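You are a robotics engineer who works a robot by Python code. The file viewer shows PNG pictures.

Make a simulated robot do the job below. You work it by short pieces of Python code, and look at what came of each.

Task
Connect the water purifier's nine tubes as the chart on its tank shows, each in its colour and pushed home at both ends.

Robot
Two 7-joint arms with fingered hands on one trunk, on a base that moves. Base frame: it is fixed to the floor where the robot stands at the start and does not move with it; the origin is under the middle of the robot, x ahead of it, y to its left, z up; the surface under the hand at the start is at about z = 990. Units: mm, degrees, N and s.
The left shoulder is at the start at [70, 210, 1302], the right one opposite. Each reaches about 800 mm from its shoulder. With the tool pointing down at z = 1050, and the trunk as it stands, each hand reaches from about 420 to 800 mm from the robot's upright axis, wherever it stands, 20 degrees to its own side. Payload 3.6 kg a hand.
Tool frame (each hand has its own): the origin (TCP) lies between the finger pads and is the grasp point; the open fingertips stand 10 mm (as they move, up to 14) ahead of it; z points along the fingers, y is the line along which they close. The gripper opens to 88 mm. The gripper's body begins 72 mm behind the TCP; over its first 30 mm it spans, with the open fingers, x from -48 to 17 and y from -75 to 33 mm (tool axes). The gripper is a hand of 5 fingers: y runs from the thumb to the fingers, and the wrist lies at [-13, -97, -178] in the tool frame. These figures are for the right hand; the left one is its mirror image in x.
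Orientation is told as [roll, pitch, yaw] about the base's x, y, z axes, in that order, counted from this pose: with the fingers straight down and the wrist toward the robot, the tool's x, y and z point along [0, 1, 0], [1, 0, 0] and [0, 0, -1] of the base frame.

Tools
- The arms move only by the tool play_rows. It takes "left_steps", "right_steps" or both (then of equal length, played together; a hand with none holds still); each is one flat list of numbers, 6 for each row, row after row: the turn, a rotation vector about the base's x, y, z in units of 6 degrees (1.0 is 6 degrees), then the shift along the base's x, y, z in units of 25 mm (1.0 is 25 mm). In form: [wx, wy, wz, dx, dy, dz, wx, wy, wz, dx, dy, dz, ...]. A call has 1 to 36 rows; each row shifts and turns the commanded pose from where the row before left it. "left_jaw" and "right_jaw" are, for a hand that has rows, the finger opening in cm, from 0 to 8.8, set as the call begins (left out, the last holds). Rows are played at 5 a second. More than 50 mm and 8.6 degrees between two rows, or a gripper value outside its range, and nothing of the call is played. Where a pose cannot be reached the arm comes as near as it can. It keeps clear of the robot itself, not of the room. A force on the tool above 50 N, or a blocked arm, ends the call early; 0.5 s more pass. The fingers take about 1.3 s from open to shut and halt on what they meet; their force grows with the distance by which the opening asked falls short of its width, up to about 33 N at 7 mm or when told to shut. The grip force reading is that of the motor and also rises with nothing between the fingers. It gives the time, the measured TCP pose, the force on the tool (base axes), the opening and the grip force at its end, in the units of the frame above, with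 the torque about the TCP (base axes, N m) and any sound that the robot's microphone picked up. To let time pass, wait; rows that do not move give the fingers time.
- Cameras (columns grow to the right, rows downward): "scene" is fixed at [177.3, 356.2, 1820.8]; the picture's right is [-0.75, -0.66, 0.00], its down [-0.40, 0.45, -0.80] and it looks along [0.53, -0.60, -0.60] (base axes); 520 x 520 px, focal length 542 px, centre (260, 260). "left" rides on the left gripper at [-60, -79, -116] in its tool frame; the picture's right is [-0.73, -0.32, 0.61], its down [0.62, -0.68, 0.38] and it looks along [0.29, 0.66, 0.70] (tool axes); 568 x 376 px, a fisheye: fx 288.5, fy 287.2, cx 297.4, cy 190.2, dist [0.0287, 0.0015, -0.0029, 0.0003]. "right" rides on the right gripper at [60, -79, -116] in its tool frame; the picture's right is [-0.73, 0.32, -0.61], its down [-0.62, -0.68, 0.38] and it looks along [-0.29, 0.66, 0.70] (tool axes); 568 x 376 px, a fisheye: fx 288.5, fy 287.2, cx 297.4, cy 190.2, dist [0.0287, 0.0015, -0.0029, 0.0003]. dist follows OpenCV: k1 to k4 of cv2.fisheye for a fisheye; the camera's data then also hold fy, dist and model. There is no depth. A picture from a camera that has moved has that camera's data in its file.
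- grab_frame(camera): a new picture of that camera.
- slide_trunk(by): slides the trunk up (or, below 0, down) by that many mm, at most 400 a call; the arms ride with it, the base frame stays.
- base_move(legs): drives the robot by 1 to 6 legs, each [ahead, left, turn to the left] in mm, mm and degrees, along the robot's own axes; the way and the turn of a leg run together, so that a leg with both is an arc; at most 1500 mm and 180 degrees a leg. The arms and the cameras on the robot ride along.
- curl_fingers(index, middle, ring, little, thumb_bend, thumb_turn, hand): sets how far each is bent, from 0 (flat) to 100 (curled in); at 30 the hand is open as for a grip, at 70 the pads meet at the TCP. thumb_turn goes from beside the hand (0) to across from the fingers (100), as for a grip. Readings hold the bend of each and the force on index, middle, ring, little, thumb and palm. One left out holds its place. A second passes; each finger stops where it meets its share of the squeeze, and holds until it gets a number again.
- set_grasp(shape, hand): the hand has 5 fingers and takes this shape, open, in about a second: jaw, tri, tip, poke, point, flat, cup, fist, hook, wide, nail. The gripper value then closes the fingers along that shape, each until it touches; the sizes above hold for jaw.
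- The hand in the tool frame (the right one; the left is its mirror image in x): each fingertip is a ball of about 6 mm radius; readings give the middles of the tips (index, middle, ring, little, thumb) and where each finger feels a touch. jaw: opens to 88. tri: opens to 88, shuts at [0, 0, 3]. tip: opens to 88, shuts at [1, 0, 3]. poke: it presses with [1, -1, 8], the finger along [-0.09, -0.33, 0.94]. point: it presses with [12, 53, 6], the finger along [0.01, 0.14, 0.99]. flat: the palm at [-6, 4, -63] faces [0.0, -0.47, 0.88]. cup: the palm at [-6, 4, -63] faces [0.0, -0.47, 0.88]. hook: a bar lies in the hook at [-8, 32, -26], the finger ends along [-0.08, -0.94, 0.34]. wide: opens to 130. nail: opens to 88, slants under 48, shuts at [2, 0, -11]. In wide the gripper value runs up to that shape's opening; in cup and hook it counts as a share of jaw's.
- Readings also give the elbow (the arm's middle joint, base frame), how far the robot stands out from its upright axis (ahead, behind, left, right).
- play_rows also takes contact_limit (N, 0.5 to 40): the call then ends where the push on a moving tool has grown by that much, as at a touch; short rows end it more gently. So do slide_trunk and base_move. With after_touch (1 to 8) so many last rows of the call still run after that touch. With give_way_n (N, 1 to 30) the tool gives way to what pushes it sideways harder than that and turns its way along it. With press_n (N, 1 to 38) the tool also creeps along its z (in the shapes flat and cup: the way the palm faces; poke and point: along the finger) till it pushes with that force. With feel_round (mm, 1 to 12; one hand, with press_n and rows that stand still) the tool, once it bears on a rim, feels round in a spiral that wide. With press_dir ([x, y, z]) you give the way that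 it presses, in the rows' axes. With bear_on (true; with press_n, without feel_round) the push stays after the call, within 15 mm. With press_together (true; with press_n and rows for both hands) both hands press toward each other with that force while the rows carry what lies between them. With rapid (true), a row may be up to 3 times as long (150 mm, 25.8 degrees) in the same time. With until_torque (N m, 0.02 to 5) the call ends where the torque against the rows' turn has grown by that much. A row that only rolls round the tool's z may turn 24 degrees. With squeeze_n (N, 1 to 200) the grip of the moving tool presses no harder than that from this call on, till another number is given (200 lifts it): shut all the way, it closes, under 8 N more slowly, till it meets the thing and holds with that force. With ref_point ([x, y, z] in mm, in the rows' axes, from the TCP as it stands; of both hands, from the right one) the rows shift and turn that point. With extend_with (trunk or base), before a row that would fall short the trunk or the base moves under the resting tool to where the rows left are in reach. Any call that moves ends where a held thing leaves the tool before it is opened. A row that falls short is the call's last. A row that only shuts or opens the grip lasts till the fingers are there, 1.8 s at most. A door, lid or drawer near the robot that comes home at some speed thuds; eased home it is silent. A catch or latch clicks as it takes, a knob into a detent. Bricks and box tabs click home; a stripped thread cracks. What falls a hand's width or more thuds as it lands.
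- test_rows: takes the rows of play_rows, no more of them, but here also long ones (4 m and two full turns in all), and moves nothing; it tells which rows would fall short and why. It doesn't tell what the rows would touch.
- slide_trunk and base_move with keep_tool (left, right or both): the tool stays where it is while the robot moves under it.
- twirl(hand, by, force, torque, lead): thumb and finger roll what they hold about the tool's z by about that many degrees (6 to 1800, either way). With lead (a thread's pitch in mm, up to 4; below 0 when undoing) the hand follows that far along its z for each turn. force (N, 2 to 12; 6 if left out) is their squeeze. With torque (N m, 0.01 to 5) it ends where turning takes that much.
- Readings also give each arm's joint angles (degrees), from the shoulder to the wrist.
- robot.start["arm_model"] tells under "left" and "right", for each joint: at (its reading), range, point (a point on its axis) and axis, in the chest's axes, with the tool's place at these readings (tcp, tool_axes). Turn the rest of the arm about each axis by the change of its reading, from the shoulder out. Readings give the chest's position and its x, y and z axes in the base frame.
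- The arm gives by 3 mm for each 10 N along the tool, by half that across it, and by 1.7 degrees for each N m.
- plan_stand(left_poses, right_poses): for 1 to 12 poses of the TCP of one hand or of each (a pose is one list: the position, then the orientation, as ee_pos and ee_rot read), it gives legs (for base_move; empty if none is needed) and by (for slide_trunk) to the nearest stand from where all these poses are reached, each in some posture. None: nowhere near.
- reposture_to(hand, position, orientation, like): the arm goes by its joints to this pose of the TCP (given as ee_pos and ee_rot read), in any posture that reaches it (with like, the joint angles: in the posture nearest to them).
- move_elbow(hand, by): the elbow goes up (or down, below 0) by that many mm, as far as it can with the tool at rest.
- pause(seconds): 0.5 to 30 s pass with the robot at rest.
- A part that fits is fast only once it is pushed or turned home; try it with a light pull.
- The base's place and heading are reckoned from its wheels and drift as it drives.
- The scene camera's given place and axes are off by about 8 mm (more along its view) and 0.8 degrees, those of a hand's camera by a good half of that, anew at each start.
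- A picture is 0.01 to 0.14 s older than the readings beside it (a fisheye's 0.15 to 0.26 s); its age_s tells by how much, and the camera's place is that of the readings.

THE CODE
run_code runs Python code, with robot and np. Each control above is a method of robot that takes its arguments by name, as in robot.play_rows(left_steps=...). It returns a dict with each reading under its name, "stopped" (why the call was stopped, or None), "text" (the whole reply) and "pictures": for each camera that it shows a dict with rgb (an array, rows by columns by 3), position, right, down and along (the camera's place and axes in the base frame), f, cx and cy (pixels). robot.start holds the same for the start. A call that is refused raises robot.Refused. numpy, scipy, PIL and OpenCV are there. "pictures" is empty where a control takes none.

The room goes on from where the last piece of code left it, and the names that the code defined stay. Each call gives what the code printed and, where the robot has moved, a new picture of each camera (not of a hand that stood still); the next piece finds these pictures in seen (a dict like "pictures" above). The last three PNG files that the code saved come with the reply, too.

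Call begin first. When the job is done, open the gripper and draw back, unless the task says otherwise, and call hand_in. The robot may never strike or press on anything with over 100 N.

Request:
begin()

```text
The code runs in /workdir/runs/start0.
time: 0.0
left_ee_pos: [409.1, -44.6, 1514.4]
left_ee_rot: [-0.1, 0.1, -0.1]
left_wrist_force: [-0.1, 0.0, 0.1]
left_moment: [-0.04, 0.01, -0.02]
left_opening: 87.7
left_grasp_force: 0.0
left_shape: jaw
left_bend: [30.0, 30.0, 30.0, 30.0, 30.0, 97.0]
left_finger forces: [0.0, 0.1, 0.1, 0.0, 0.0, 0.1]
left_fingertips: [[-4.9, 48.4, 2.3], [8.6, 50.3, 2.9], [22.9, 49.3, -0.1], [35.5, 48.4, -16.0], [-0.3, -49.8, 0.7]]
left_joint angles: [168.5, 1.8, -121.9, 72.3, 139.1, -80.7, 54.1]
left_elbow: [147.6, 196.8, 1599.0]
right_ee_pos: [349.0, -454.9, 1400.0]
right_ee_rot: [0.2, 0.1, 0.0]
right_wrist_force: [0.6, -0.7, 0.6]
right_moment: [-0.02, -0.02, -0.05]
right_opening: 87.7
right_grasp_force: 0.1
right_shape: jaw
right_bend: [30.0, 30.0, 30.0, 30.0, 30.0, 97.0]
right_finger forces: [0.0, 0.1, 0.0, 0.0, 0.1, 0.0]
right_fingertips: [[4.6, 49.1, 1.1], [-9.2, 50.7, 2.8], [-23.4, 50.4, 0.4], [-36.2, 47.5, -16.1], [-0.6, -49.6, 1.3]]
right_joint angles: [40.4, 119.1, -7.3, 103.0, 117.8, -80.8, 8.0]
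right_elbow: [-2.3, -480.3, 1431.4]
trunk travel left (down, up): [-838.0, 102.0]
robot x, y, heading: [2.3, 2.2, 0.0]
stands out: [473.0, 267.0, 274.0, 553.0]
chest position: [1.9, -3.2, 1300.5]
chest axes: [[1.0, 0.0, -0.0012], [0.0, 1.0, 0.0018], [0.0012, -0.0018, 1.0]]
at 0 s; pictures: scene, right, left
```

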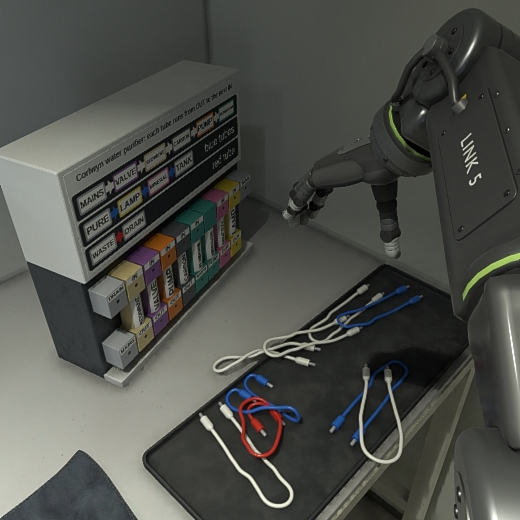

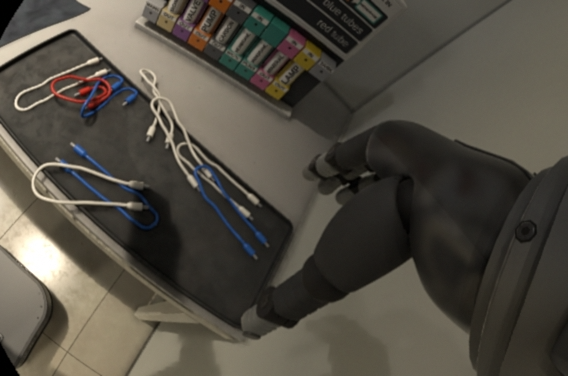

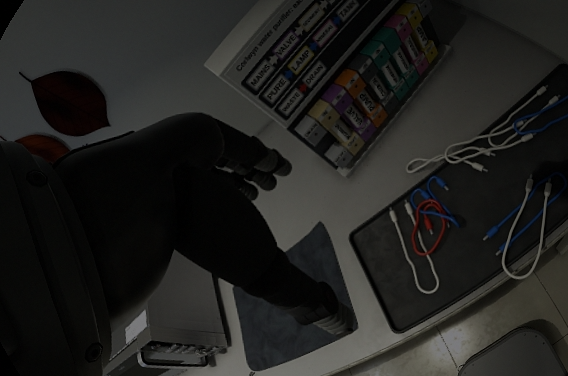

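```python
import cv2, json, time
from PIL import Image
print(robot.start.keys())
for k,v in robot.start.items():
    if k not in ('pictures','text'): print(k, v)
for c,p in robot.start['pictures'].items():
    print(c,{k:v for k,v in p.items() if k!='rgb'})
def save(name,rgb,scale=2,box=None,gamma=1.0):
    im=rgb
    if box is not None:
        x0,y0,x1,y1=box; im=im[y0:y1,x0:x1]
    im=(255*(im/255.0)**gamma).astype(np.uint8)
    im=cv2.resize(im,None,fx=scale,fy=scale,interpolation=cv2.INTER_CUBIC)
    Image.fromarray(im).save(name)
P=robot.start['pictures']
save('a.png',P['scene']['rgb'],4,(40,70,290,400),0.8)
save('b.png',P['scene']['rgb'],4,(170,260,460,520),0.8)
save('c.png',P['left']['rgb'],2.5,None,0.5)
```

```text
dict_keys(['stopped', 'text', 'time', 'left_ee_pos', 'left_ee_rot', 'left_wrist_force', 'left_moment', 'left_opening', 'left_grasp_force', 'left_shape', 'left_bend', 'left_finger forces', 'left_fingertips', 'left_joint angles', 'left_elbow', 'right_ee_pos', 'right_ee_rot', 'right_wrist_force', 'right_moment', 'right_opening', 'right_grasp_force', 'right_shape', 'right_bend', 'right_finger forces', 'right_fingertips', 'right_joint angles', 'right_elbow', 'trunk travel left (down, up)', 'robot x, y, heading', 'stands out', 'chest position', 'chest axes', 'pictures', 'arm_model'])
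stopped None
time 0.0
left_ee_pos [409.1, -44.6, 1514.4]
left_ee_rot [-0.1, 0.1, -0.1]
left_wrist_force [-0.1, 0.0, 0.1]
left_moment [-0.04, 0.01, -0.02]
left_opening 87.7
left_grasp_force 0.0
left_shape jaw
left_bend [30.0, 30.0, 30.0, 30.0, 30.0, 97.0]
left_finger forces [0.0, 0.1, 0.1, 0.0, 0.0, 0.1]
left_fingertips [[-4.9, 48.4, 2.3], [8.6, 50.3, 2.9], [22.9, 49.3, -0.1], [35.5, 48.4, -16.0], [-0.3, -49.8, 0.7]]
left_joint angles [168.5, 1.8, -121.9, 72.3, 139.1, -80.7, 54.1]
left_elbow [147.6, 196.8, 1599.0]
right_ee_pos [349.0, -454.9, 1400.0]
right_ee_rot [0.2, 0.1, 0.0]
right_wrist_force [0.6, -0.7, 0.6]
right_moment [-0.02, -0.02, -0.05]
right_opening 87.7
right_grasp_force 0.1
right_shape jaw
right_bend [30.0, 30.0, 30.0, 30.0, 30.0, 97.0]
right_finger forces [0.0, 0.1, 0.0, 0.0, 0.1, 0.0]
right_fingertips [[4.6, 49.1, 1.1], [-9.2, 50.7, 2.8], [-23.4, 50.4, 0.4], [-36.2, 47.5, -16.1], [-0.6, -49.6, 1.3]]
right_joint angles [40.4, 119.1, -7.3, 103.0, 117.8, -80.8, 8.0]
right_elbow [-2.3, -480.3, 1431.4]
trunk travel left (down, up) [-838.0, 102.0]
robot x, y, heading [2.3, 2.2, 0.0]
stands out [473.0, 267.0, 274.0, 553.0]
chest position [1.9, -3.2, 1300.5]
chest axes [[1.0, 0.0, -0.0012], [0.0, 1.0, 0.0018], [0.0012, -0.0018, 1.0]]
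arm_model {'left': {'at': [168.46, 1.77, -121.92, 72.34, 139.06, -80.73, 54.08], 'range': [[-66.0, 170.0], [-23.0, 147.0], [-147.0, 147.0], [2.0, 144.0], [-164.0, 164.0], [-81.0, 81.0], [-172.0, 172.0]], 'point': [[68.5, 144.7, 0.0], [68.5, 212.6, -0.1], [86.8, 215.6, 90.0], [144.7, 197.9, 298.1], [197.7, 131.8, 346.7], [308.4, -26.3, 390.8], [341.5, -26.4, 346.9]], 'axis': [[0.0, -1.0, 0.0018], [-0.98, 0.0004, 0.1989], [-0.1988, -0.0326, -0.9795], [0.8286, 0.5281, -0.1857], [-0.559, 0.7987, -0.2228], [-0.6461, -0.5879, -0.4868], [-0.603, 0.0021, 0.7977]], 'slides': [False, False, False, False, False, False, False], 'tcp': [405.5, -39.4, 213.2], 'tool_axes': [[0.0, 1.0, -0.0027], [1.0, 0.0, 0.0015], [0.0015, -0.0027, -1.0]]}, 'right': {'at': [40.35, 119.06, -7.25, 103.04, 117.77, -80.77, 7.98], 'range': [[-66.0, 170.0], [-23.0, 147.0], [-147.0, 147.0], [2.0, 144.0], [-164.0, 164.0], [-81.0, 81.0], [-172.0, 172.0]], 'point': [[68.5, -140.1, 0.5], [68.5, -208.0, 0.6], [39.5, -288.4, 34.8], [-4.1, -477.7, 130.8], [74.1, -490.0, 187.9], [247.7, -462.6, 279.3], [280.8, -462.7, 235.4]], 'axis': [[0.0, -1.0, 0.0018], [-0.7613, -0.0011, -0.6484], [-0.3149, -0.8735, 0.3713], [-0.4662, 0.4831, 0.7412], [0.8765, 0.1384, 0.4611], [0.1109, -0.9901, 0.0863], [0.603, -0.002, -0.7978]], 'slides': [False, False, False, False, False, False, False], 'tcp': [344.8, -450.4, 101.5], 'tool_axes': [[-0.0001, 1.0, -0.0026], [1.0, 0.0001, 0.0014], [0.0014, -0.0026, -1.0]]}}
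scene {'position': array([ 177.3,  356.2, 1820.8]), 'right': array([-0.7478, -0.6639,  0.    ]), 'down': array([-0.3955,  0.4456, -0.8031]), 'along': array([ 0.5332, -0.6006, -0.5958]), 'f': 541.6, 'cx': 260.0, 'cy': 260.0, 'age_s': 0.038}
right {'position': array([ 269.7, -396.3, 1516.8]), 'right': array([ 0.325 , -0.7259,  0.6061]), 'down': array([-0.6804, -0.6246, -0.3833]), 'along': array([ 0.6569, -0.2879, -0.6968]), 'f': 288.5, 'cx': 297.4, 'cy': 190.2, 'fy': 287.2, 'dist': array([ 0.0287,  0.0015, -0.0029,  0.0003]), 'model': 'fisheye', 'age_s': 0.198}
left {'position': array([ 330.7, -104. , 1629.3]), 'right': array([-0.3225, -0.725 , -0.6086]), 'down': array([-0.6824,  0.6236, -0.3812]), 'along': array([ 0.656 ,  0.2924, -0.6959]), 'f': 288.5, 'cx': 297.4, 'cy': 190.2, 'fy': 287.2, 'dist': array([ 0.0287,  0.0015, -0.0029,  0.0003]), 'model': 'fisheye', 'age_s': 0.166}
at 0 s; pictures: a.png, b.png, c.png
```

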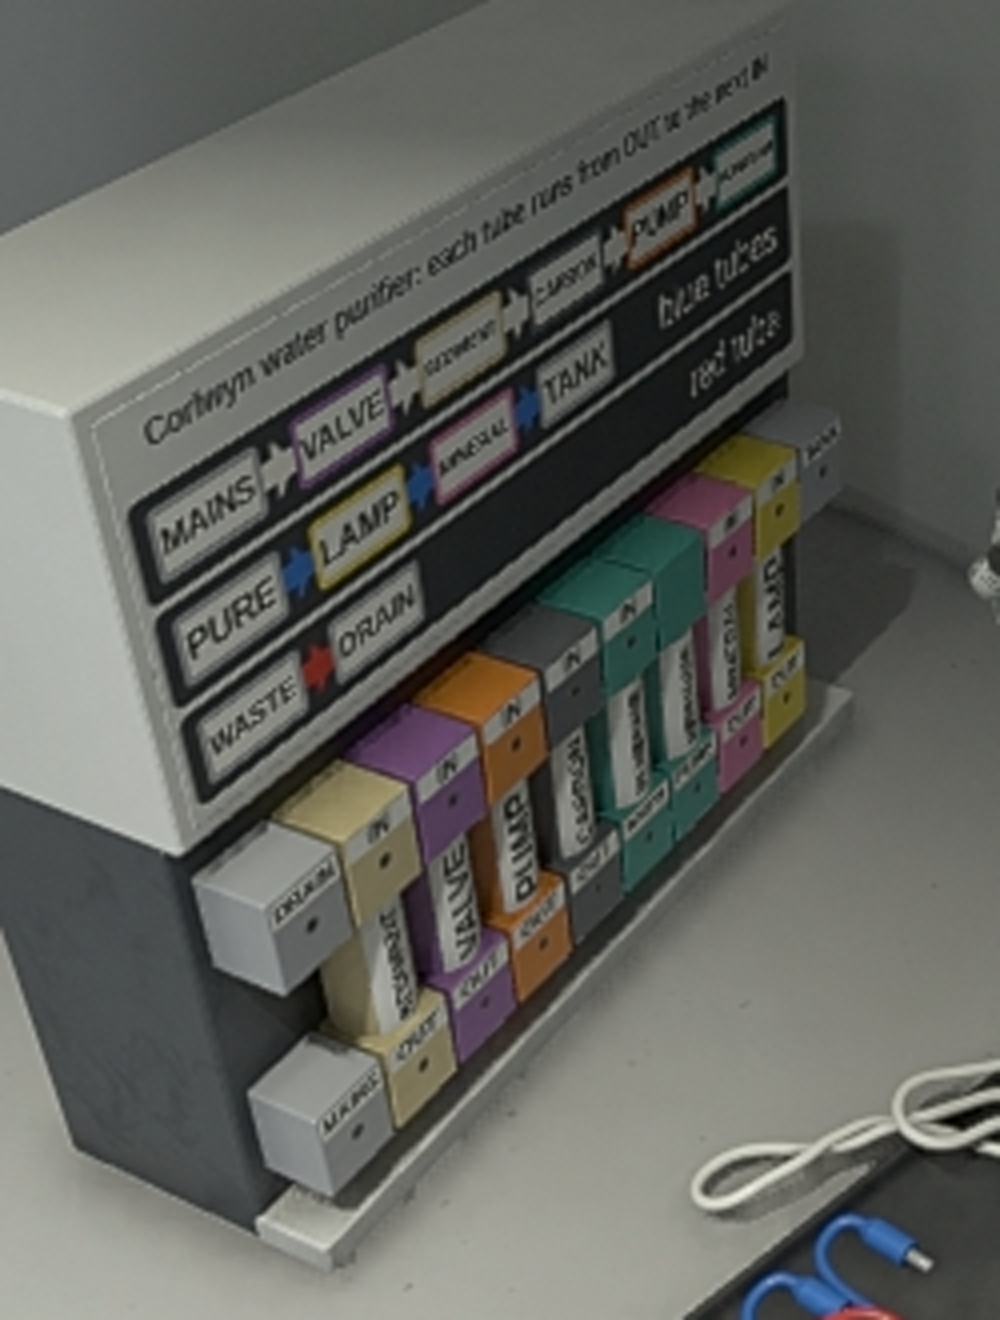

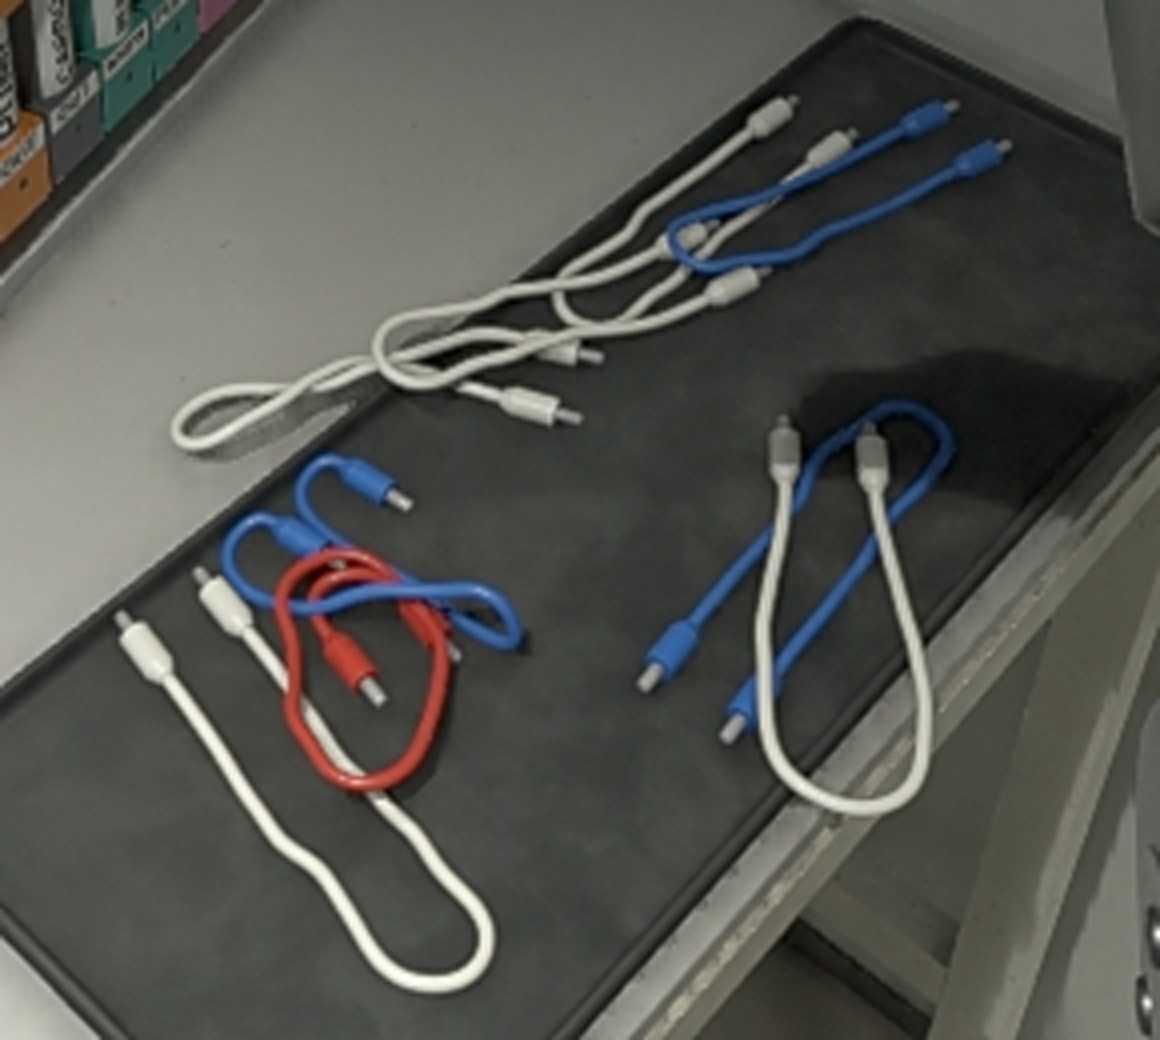

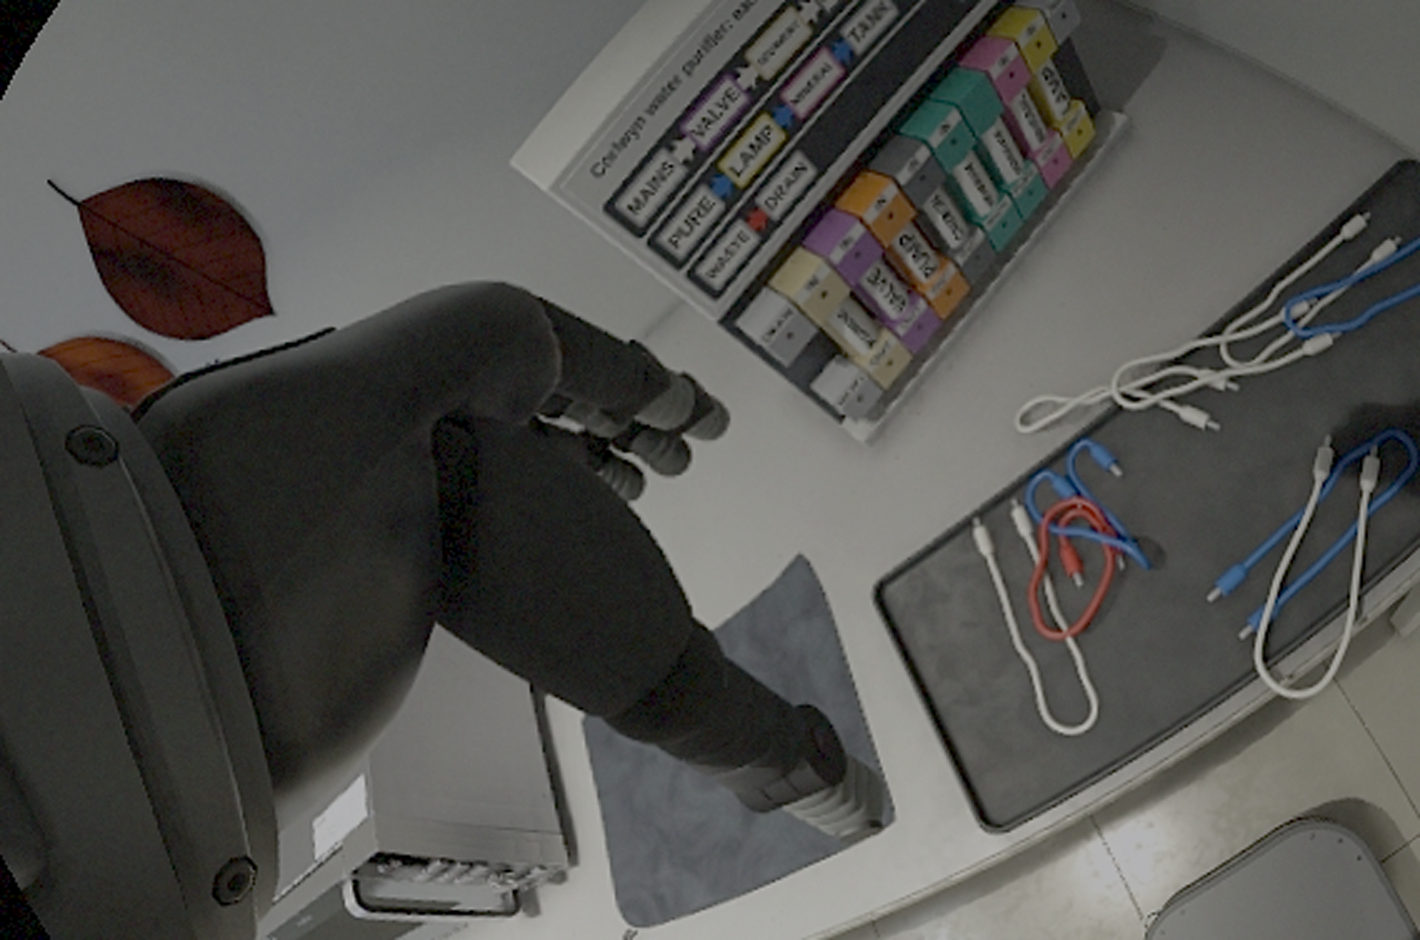

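```python
from scipy.spatial.transform import Rotation as Rot
from scipy.optimize import least_squares
np.set_printoptions(precision=2,suppress=True,linewidth=160)
def camR(p):
    R=np.array([p['right'],p['down'],p['along']],float).T
    u,s,vt=np.linalg.svd(R); return u@vt
def proj(p,X):
    X=np.atleast_2d(np.array(X,float)); Y=(X-np.array(p['position']))@camR(p)
    if p.get('model')=='fisheye':
        r=np.hypot(Y[:,0],Y[:,1])+1e-12; th=np.arctan2(r,Y[:,2]); k=p['dist']
        td=th*(1+k[0]*th**2+k[1]*th**4+k[2]*th**6+k[3]*th**8)
        return np.c_[p['f']*td*Y[:,0]/r+p['cx'],p['fy']*td*Y[:,1]/r+p['cy']]
    return np.c_[p['f']*Y[:,0]/Y[:,2]+p['cx'],p['f']*Y[:,1]/Y[:,2]+p['cy']]
def ray(p,uv):
    u,v=uv
    if p.get('model')=='fisheye':
        x=(u-p['cx'])/p['f']; y=(v-p['cy'])/p['fy']; td=np.hypot(x,y)+1e-12; th=td; k=p['dist']
        for i in range(12): th=td/(1+k[0]*th**2+k[1]*th**4+k[2]*th**6+k[3]*th**8)
        d=np.array([np.sin(th)*x/td,np.sin(th)*y/td,np.cos(th)])
    else:
        d=np.array([(u-p['cx'])/p['f'],(v-p['cy'])/p['f'],1.]); d/=np.linalg.norm(d)
    return camR(p)@d
def onz(p,uv,z):
    d=ray(p,uv); o=np.array(p['position']); return o+d*(z-o[2])/d[2]
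def tri(obs):
    A=np.zeros((3,3)); b=np.zeros(3)
    for p,uv in obs:
        d=ray(p,uv); M=np.eye(3)-np.outer(d,d); A+=M; b+=M@np.array(p['position'])
    X=np.linalg.solve(A,b)
    return X,[ (proj(p,X)[0]-np.array(uv)).round(1) for p,uv in obs]
S,L,R_=P['scene'],P['left'],P['right']
sa=lambda x,y:(40+x/4-0.5,70+y/4-0.5)
sb=lambda x,y:(170+x/4-0.5,260+y/4-0.5)
lc=lambda x,y:(x/2.5-0.5,y/2.5-0.5)
for n,a,c in [('drain',(311,925),(791,336)),('mains',(357,1131),(861,399)),('sedin',(385,860),(824,294)),('sedout',(423,1064),(891,365)),('pumpin',(516,744),(889,215)),('pumpout',(543,943),(952,297)),('lampin',(779,509),(1039,44)),('lampout',(787,698),(1081,132)),('tank',(823,471),(1063,15))]:
    print(n,*tri([(S,sa(*a)),(L,lc(*c))]))
for n,a,c in [('w1',(145,650),(983,538)),('w2',(530,405),(1195,416)),('b',(668,650),(1230,579)),('w',(770,118),(1354,227))]:
    print(n,*tri([(S,sb(*a)),(L,lc(*c))]))
for uv in [(143,458),(386,264),(440,295),(470,350),(320,520)]: print(uv,onz(S,uv,992))
save('a.png',P['right']['rgb'],2.5,None,0.8)
```

```text
drain [ 852.32  -22.2  1185.54] [array([0.5, 1.1]), array([-0.5, -0.7])]
mains [ 850.44  -23.17 1055.27] [array([0.6, 1. ]), array([-0.5, -0.6])]
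sedin [ 863.47  -71.98 1187.15] [array([0.4, 0.8]), array([-0.4, -0.5])]
sedout [ 859.08  -71.39 1057.68] [array([0.9, 1.4]), array([-0.8, -1. ])]
pumpin [ 884.99 -169.77 1189.7 ] [array([0.3, 0.7]), array([-0.4, -0.5])]
pumpout [ 879.97 -169.91 1057.65] [array([1.4, 2.3]), array([-1.4, -1.6])]
lampin [ 946.11 -421.72 1188.23] [array([0.5, 1.6]), array([-0.8, -1.3])]
lampout [ 943.66 -421.69 1056.51] [array([0.7, 1.4]), array([-0.8, -1.1])]
tank [ 956.31 -469.84 1189.99] [array([0.4, 1.4]), array([-0.7, -1.1])]
w1 [657.23 -37.28 999.83] [array([0.4, 0.4]), array([-0.3, -0.3])]
w2 [ 613.95 -265.86 1006.01] [array([0.9, 0.7]), array([-0.7, -0.6])]
b [ 477.5  -192.07 1004.19] [array([0.9, 0.5]), array([-0.7, -0.5])]
w [ 639.92 -524.55 1018.5 ] [array([1.2, 0.8]), array([-1. , -0.8])]
(143, 458) [689.96  81.98 992.  ]
(386, 264) [ 668.04 -679.2   992.  ]
(440, 295) [ 508.83 -657.78  992.  ]
(470, 350) [ 379.03 -534.75  992.  ]
(320, 520) [397.28 -32.49 992.  ]
at 0 s; pictures: a.png
```

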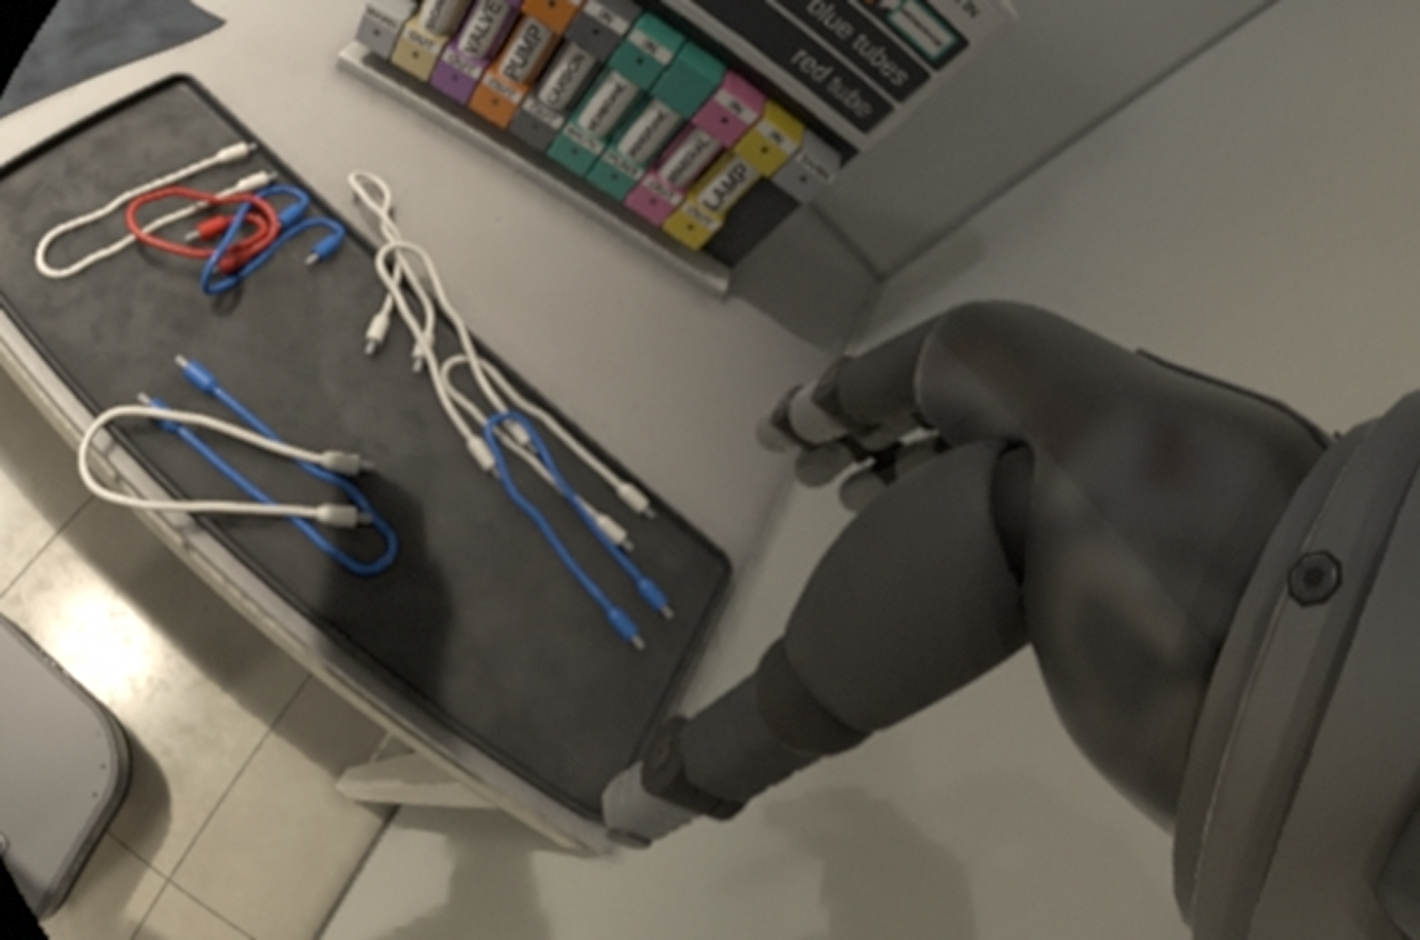

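```python
R0=np.array([[0,1,0],[1,0,0],[0,0,-1.]])
def e2R(e): return Rot.from_euler('xyz',e,degrees=True).as_matrix()@R0
def R2e(R): return Rot.from_matrix(R@R0.T).as_euler('xyz',degrees=True)
ST={'r':robot.start}
def upd(r):
    ST['r']={**ST['r'],**r}; return r
def pose(h):
    r=ST['r']; return np.array(r[h+'_ee_pos'],float), e2R(r[h+'_ee_rot'])
for sh in ['tip','tri','nail']:
    r=upd(robot.set_grasp(shape=sh,hand='right'))
    print(sh,r['right_bend'],r['right_fingertips'],r['right_opening'])
    for j in (3.0,1.4):
        r=upd(robot.play_rows(right_steps=[0]*6*5,right_jaw=j))
        print(j,r['right_bend'],r['right_fingertips'],r['right_opening'])
    f=robot.grab_frame(camera='right'); 
    p=f['pictures']['right']
    save(sh+'.png',p['rgb'],2,None,0.7)
print(r['text'])
print(f.keys())
```

```text
tip [31.0, 90.0, 92.0, 92.0, 33.0, 97.0] [[0.2, 48.8, 2.0], [-7.4, -3.0, -35.9], [-21.6, -5.8, -42.1], [-31.3, -6.5, -47.3], [-0.6, -49.6, 1.3]] 87.7
3.0 [57.0, 93.0, 95.0, 96.0, 57.0, 100.0] [[0.1, 20.3, 3.0], [-7.2, -3.1, -40.1], [-20.7, -6.9, -46.5], [-30.2, -6.6, -52.1], [0.2, -21.8, 3.1]] 29.8
1.4 [63.0, 93.0, 95.0, 96.0, 64.0, 100.0] [[0.8, 12.8, 2.4], [-7.2, -3.1, -40.1], [-21.4, -5.8, -47.1], [-30.5, -6.9, -52.0], [0.1, -13.6, 2.9]] 13.6
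tri [31.0, 34.0, 95.0, 96.0, 31.0, 97.0] [[6.5, 48.9, 3.0], [-7.9, 44.6, 4.2], [-21.4, -5.8, -47.1], [-30.5, -6.9, -52.0], [0.3, -49.3, 1.2]] 85.0
3.0 [57.0, 57.0, 95.0, 96.0, 56.0, 100.0] [[7.0, 19.7, 3.5], [-6.7, 20.5, 2.9], [-21.0, -5.6, -46.0], [-30.1, -7.8, -52.2], [1.3, -21.1, 2.1]] 29.7
1.4 [64.0, 64.0, 95.0, 96.0, 64.0, 100.0] [[6.7, 13.1, 3.3], [-6.8, 12.9, 3.3], [-21.0, -5.6, -46.0], [-30.8, -6.8, -52.6], [-0.1, -13.7, 2.8]] 14.7
nail [32.0, 91.0, 95.0, 96.0, 34.0, 98.0] [[1.6, 45.5, 2.2], [-6.6, -3.9, -36.1], [-21.0, -5.6, -46.0], [-30.8, -6.8, -52.6], [0.3, -49.6, 2.5]] 78.9
3.0 [66.0, 93.0, 95.0, 96.0, 49.0, 100.0] [[1.6, 21.8, -10.0], [-7.9, -3.6, -39.7], [-21.1, -6.1, -46.8], [-30.8, -6.8, -52.6], [0.8, -21.2, -11.3]] 29.3
1.4 [72.0, 93.0, 95.0, 96.0, 50.0, 100.0] [[2.1, 13.4, -9.5], [-6.4, -2.4, -39.3], [-21.1, -6.1, -46.8], [-30.8, -6.8, -52.6], [2.2, -15.0, -10.8]] 13.9
time: 16.3
left_ee_pos: [409.3, -44.7, 1514.9]
left_ee_rot: [0.0, 0.1, -0.1]
left_wrist_force: [0.7, 0.3, 0.5]
left_mean force: [0.13, 0.16, -0.26]
left_moment: [0.0, 0.0, 0.04]
left_opening: 87.7
left_grasp_force: 0.1
left_shape: jaw
left_bend: [30.0, 30.0, 30.0, 30.0, 30.0, 97.0]
left_finger forces: [0.1, 0.0, 0.1, 0.0, 0.1, 0.0]
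left_fingertips: [[-4.9, 48.4, 2.3], [8.6, 50.3, 2.9], [22.9, 49.3, -0.1], [35.5, 48.4, -16.0], [-0.3, -49.8, 0.7]]
left_joint angles: [168.4, 1.7, -121.9, 72.1, 139.1, -80.9, 53.9]
left_elbow: [147.6, 196.8, 1599.0]
right_ee_pos: [347.2, -454.2, 1400.8]
right_ee_rot: [0.2, 0.1, 0.0]
right_wrist_force: [0.1, 0.6, 0.8]
right_mean force: [-0.1, -0.03, -0.12]
right_moment: [-0.01, -0.01, 0.02]
right_opening: 13.9
right_grasp_force: 0.1
right_shape: nail
right_bend: [72.0, 93.0, 95.0, 96.0, 50.0, 100.0]
right_finger forces: [0.0, 0.0, 0.0, 0.0, 0.0, 0.0]
right_fingertips: [[2.1, 13.4, -9.5], [-6.4, -2.4, -39.3], [-21.1, -6.1, -46.8], [-30.8, -6.8, -52.6], [2.2, -15.0, -10.8]]
right_joint angles: [40.4, 119.2, -7.0, 103.2, 118.0, -80.9, 8.2]
right_elbow: [-4.5, -478.1, 1431.2]
right joints allow a turn about the tool's z of: [60.0, -40.0]
trunk travel left (down, up): [-838.0, 102.0]
robot x, y, heading: [2.3, 2.2, 0.0]
stands out: [473.0, 267.0, 274.0, 552.0]
chest position: [1.9, -3.2, 1300.5]
chest axes: [[1.0, 0.0, -0.0012], [0.0, 1.0, 0.0018], [0.0012, -0.0018, 1.0]]
dict_keys(['stopped', 'text', 'taken', 'pictures'])
at 16 s; pictures: scene, right, tip.png, tri.png, nail.png
```

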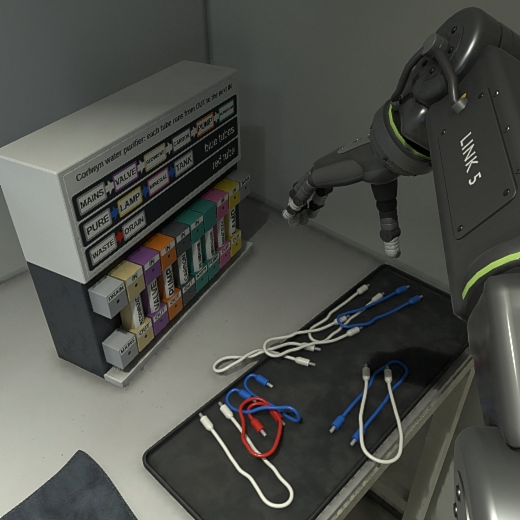

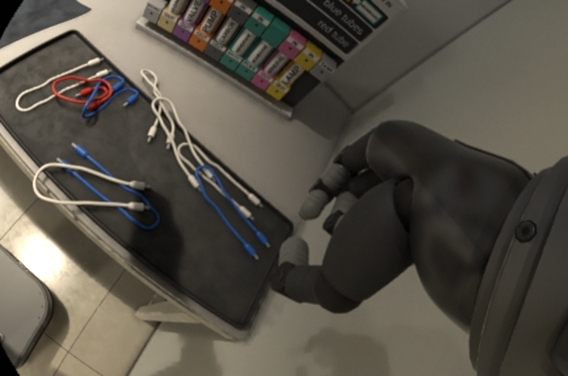

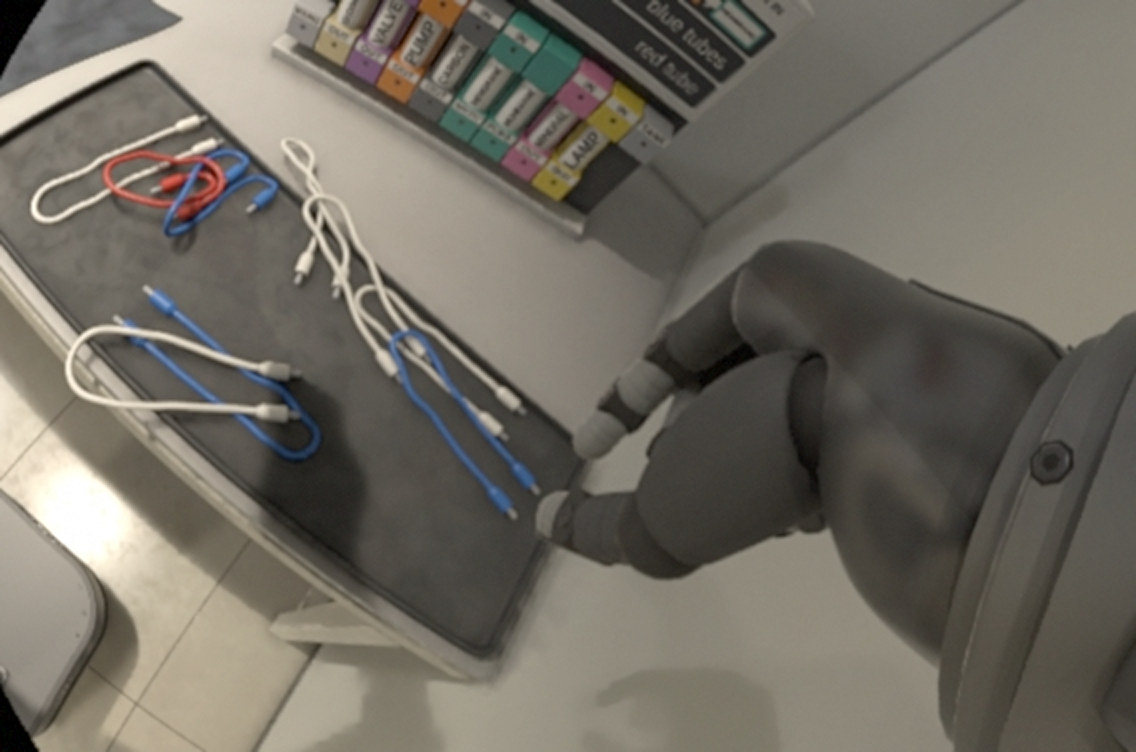

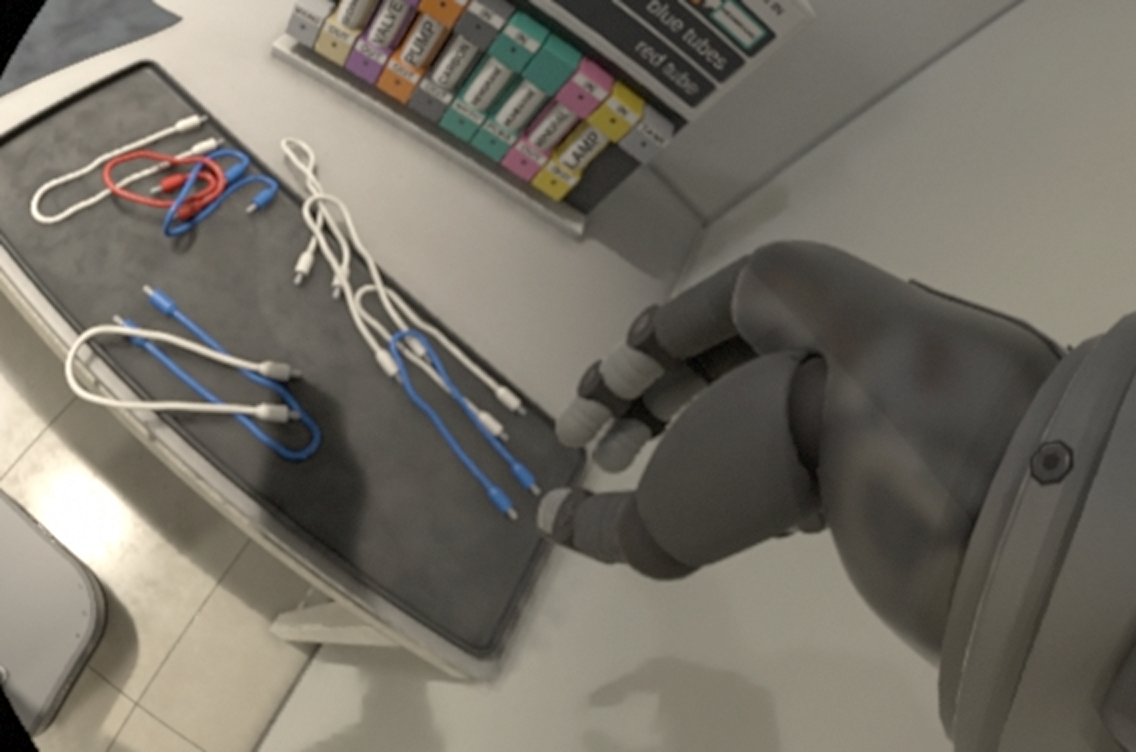

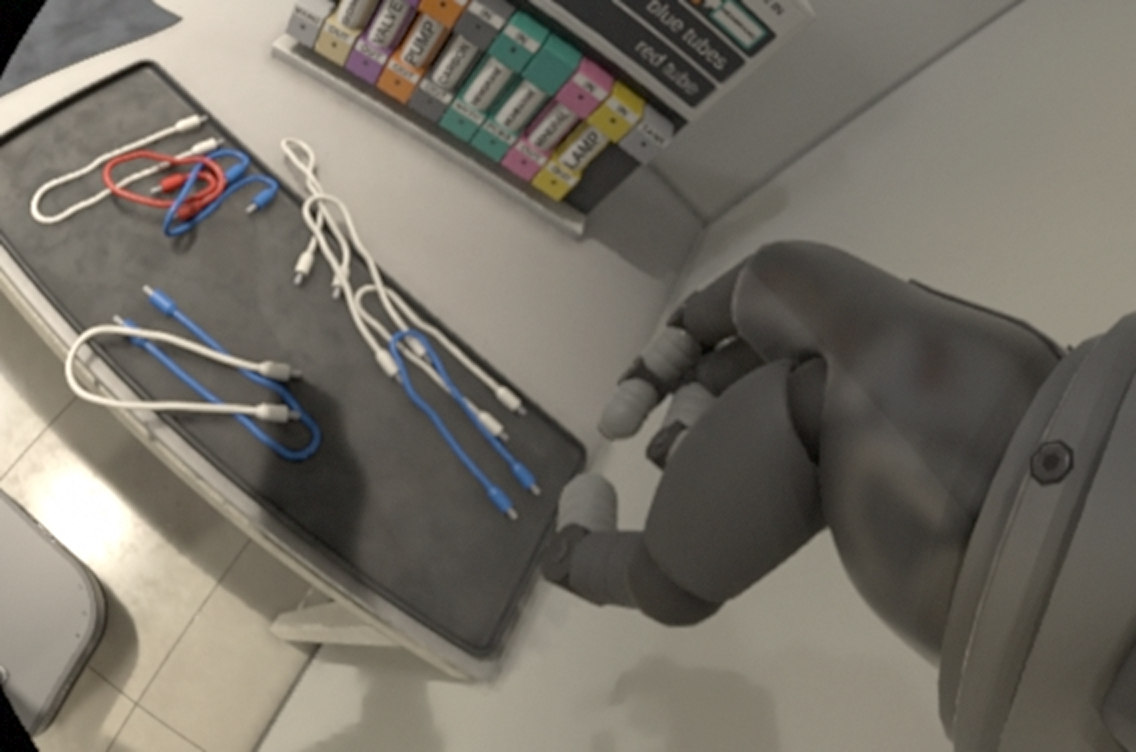

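```python
AM=robot.start['arm_model']
def rodr(a,t):
    K=np.array([[0,-a[2],a[1]],[a[2],0,-a[0]],[-a[1],a[0],0]]); return np.eye(3)+np.sin(t)*K+(1-np.cos(t))*K@K
AMc={h:dict(at=np.array(AM[h]['at']),pt=np.array(AM[h]['point']),ax=np.array(AM[h]['axis'])/np.linalg.norm(AM[h]['axis'],axis=1)[:,None],tcp=np.array(AM[h]['tcp']),Rt=np.array(AM[h]['tool_axes']).T,rg=np.array(AM[h]['range'])) for h in ('left','right')}
def chest():
    r=ST['r']; return np.array(r['chest position'],float),np.array(r['chest axes'],float).T
def fk(h,q,ch=None,jac=False):
    m=AMc[h]; cp,cR=ch if ch is not None else chest()
    R=cR.copy(); t=cp.copy(); pts=[];axs=[]
    for i in range(7):
        pts.append(R@m['pt'][i]+t); axs.append(R@m['ax'][i])
        Ri=rodr(m['ax'][i],np.radians(q[i]-m['at'][i])); ti=m['pt'][i]-Ri@m['pt'][i]
        t=R@ti+t; R=R@Ri
    p=R@m['tcp']+t; Rt=R@m['Rt']; pts=np.array(pts); axs=np.array(axs)
    if jac: return p,Rt,pts,np.vstack([np.cross(axs,p-pts).T,axs.T])
    return p,Rt,pts
def ik(h,p,R,q0,ch=None,it=60,margin=3,qpref=None):
    m=AMc[h]; q=np.array(q0,float); lo=m['rg'][:,0]+margin; hi=m['rg'][:,1]-margin
    mid=(lo+hi)/2; half=(hi-lo)/2
    W=np.array([1,1,1,200,200,200.])
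    for k in range(it):
        pp,RR,pts,J=fk(h,q,ch,True)
        e=np.r_[p-pp,Rot.from_matrix(R@RR.T).as_rotvec()]*W; J=J*W[:,None]
        u=(q-mid)/half; g=-0.15*u**5 if k<it-10 else np.zeros(7)
        free=np.ones(7,bool)
        for _ in range(3):
            Jf=J*free; Ji=Jf.T@np.linalg.inv(Jf@Jf.T+25*np.eye(6))
            dq=Ji@e+(np.eye(7)-Ji@Jf)@(g*free)
            bad=((q<=lo+1e-6)&(dq<0))|((q>=hi-1e-6)&(dq>0))
            if not (bad&free).any(): break
            free&=~bad
        dq=np.degrees(dq); s=np.abs(dq).max()
        if s>15: dq*=15/s
        q=np.clip(q+dq,lo,hi)
    pp,RR,pts=fk(h,q,ch)
    return q,np.linalg.norm(p-pp),np.degrees(Rot.from_matrix(R@RR.T).magnitude()),pts
for h in ('left','right'):
    p,R,pts=fk(h,ST['r'][h+'_joint angles']); print(p,R2e(R),pose(h)[0]); print(pts)
def ortho(p,x0,x1,y0,y1,z,s=1.0,gamma=0.8):
    xs=np.arange(x1,x0,-1/s); ys=np.arange(y1,y0,-1/s)
    X,Y=np.meshgrid(xs,ys,indexing='ij'); uv=proj(p,np.c_[X.ravel(),Y.ravel(),np.full(X.size,z)]).astype(np.float32)
    im=cv2.remap(p['rgb'],uv[:,0].reshape(X.shape),uv[:,1].reshape(X.shape),cv2.INTER_CUBIC)
    return (255*(im/255.)**gamma).astype(np.uint8)
def grid(im,x1,y1,s,step=100):
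    im=im.copy(); H,W=im.shape[:2]
    for x in np.arange(np.floor(x1/step)*step,x1-H/s,-step):
        v=int(round((x1-x)*s)); cv2.line(im,(0,v),(12,v),(0,255,0),1); cv2.putText(im,str(int(x)),(14,v+4),0,0.45,(0,255,0),1)
        for y in np.arange(np.floor(y1/step)*step,y1-W/s,-step):
            u=int(round((y1-y)*s)); cv2.drawMarker(im,(u,v),(0,255,0),cv2.MARKER_CROSS,7,1)
    for y in np.arange(np.floor(y1/step)*step,y1-W/s,-step):
        u=int(round((y1-y)*s)); cv2.putText(im,str(int(y)),(u-15,14),0,0.45,(0,255,0),1)
    return im
Image.fromarray(grid(ortho(P['right'],250,1050,-850,250,995,1.2),1050,250,1.2)).save('a.png')
Image.fromarray(grid(ortho(P['right'],-100,900,-950,350,0,0.8),900,350,.8)).save('b.png')
Image.fromarray(grid(ortho(P['left'],200,1250,-750,750,992,0.8,0.5),1250,750,.8)).save('c.png')
```

```text
[ 407.68  -43.03 1513.64] [ 0.01  0.05 -0.06] [ 409.3  -44.7 1514.9]
[[  70.4   141.5  1300.68]
 [  70.4   209.4  1300.7 ]
 [  88.9   212.13 1390.77]
 [ 147.26  193.78 1598.69]
 [ 200.27  127.72 1647.32]
 [ 311.    -30.34 1691.5 ]
 [ 344.    -30.34 1647.53]]
[ 345.78 -451.91 1402.14] [ 0.01 -0.04  0.05] [ 347.2 -454.2 1400.8]
[[  70.4  -143.3  1300.67]
 [  70.4  -211.2  1300.64]
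 [  41.28 -291.55 1334.86]
 [  -2.64 -480.72 1430.98]
 [  75.46 -492.7  1488.28]
 [ 248.81 -464.68 1579.97]
 [ 281.88 -464.63 1536.05]]
at 16 s; pictures: a.png, b.png, c.png
```

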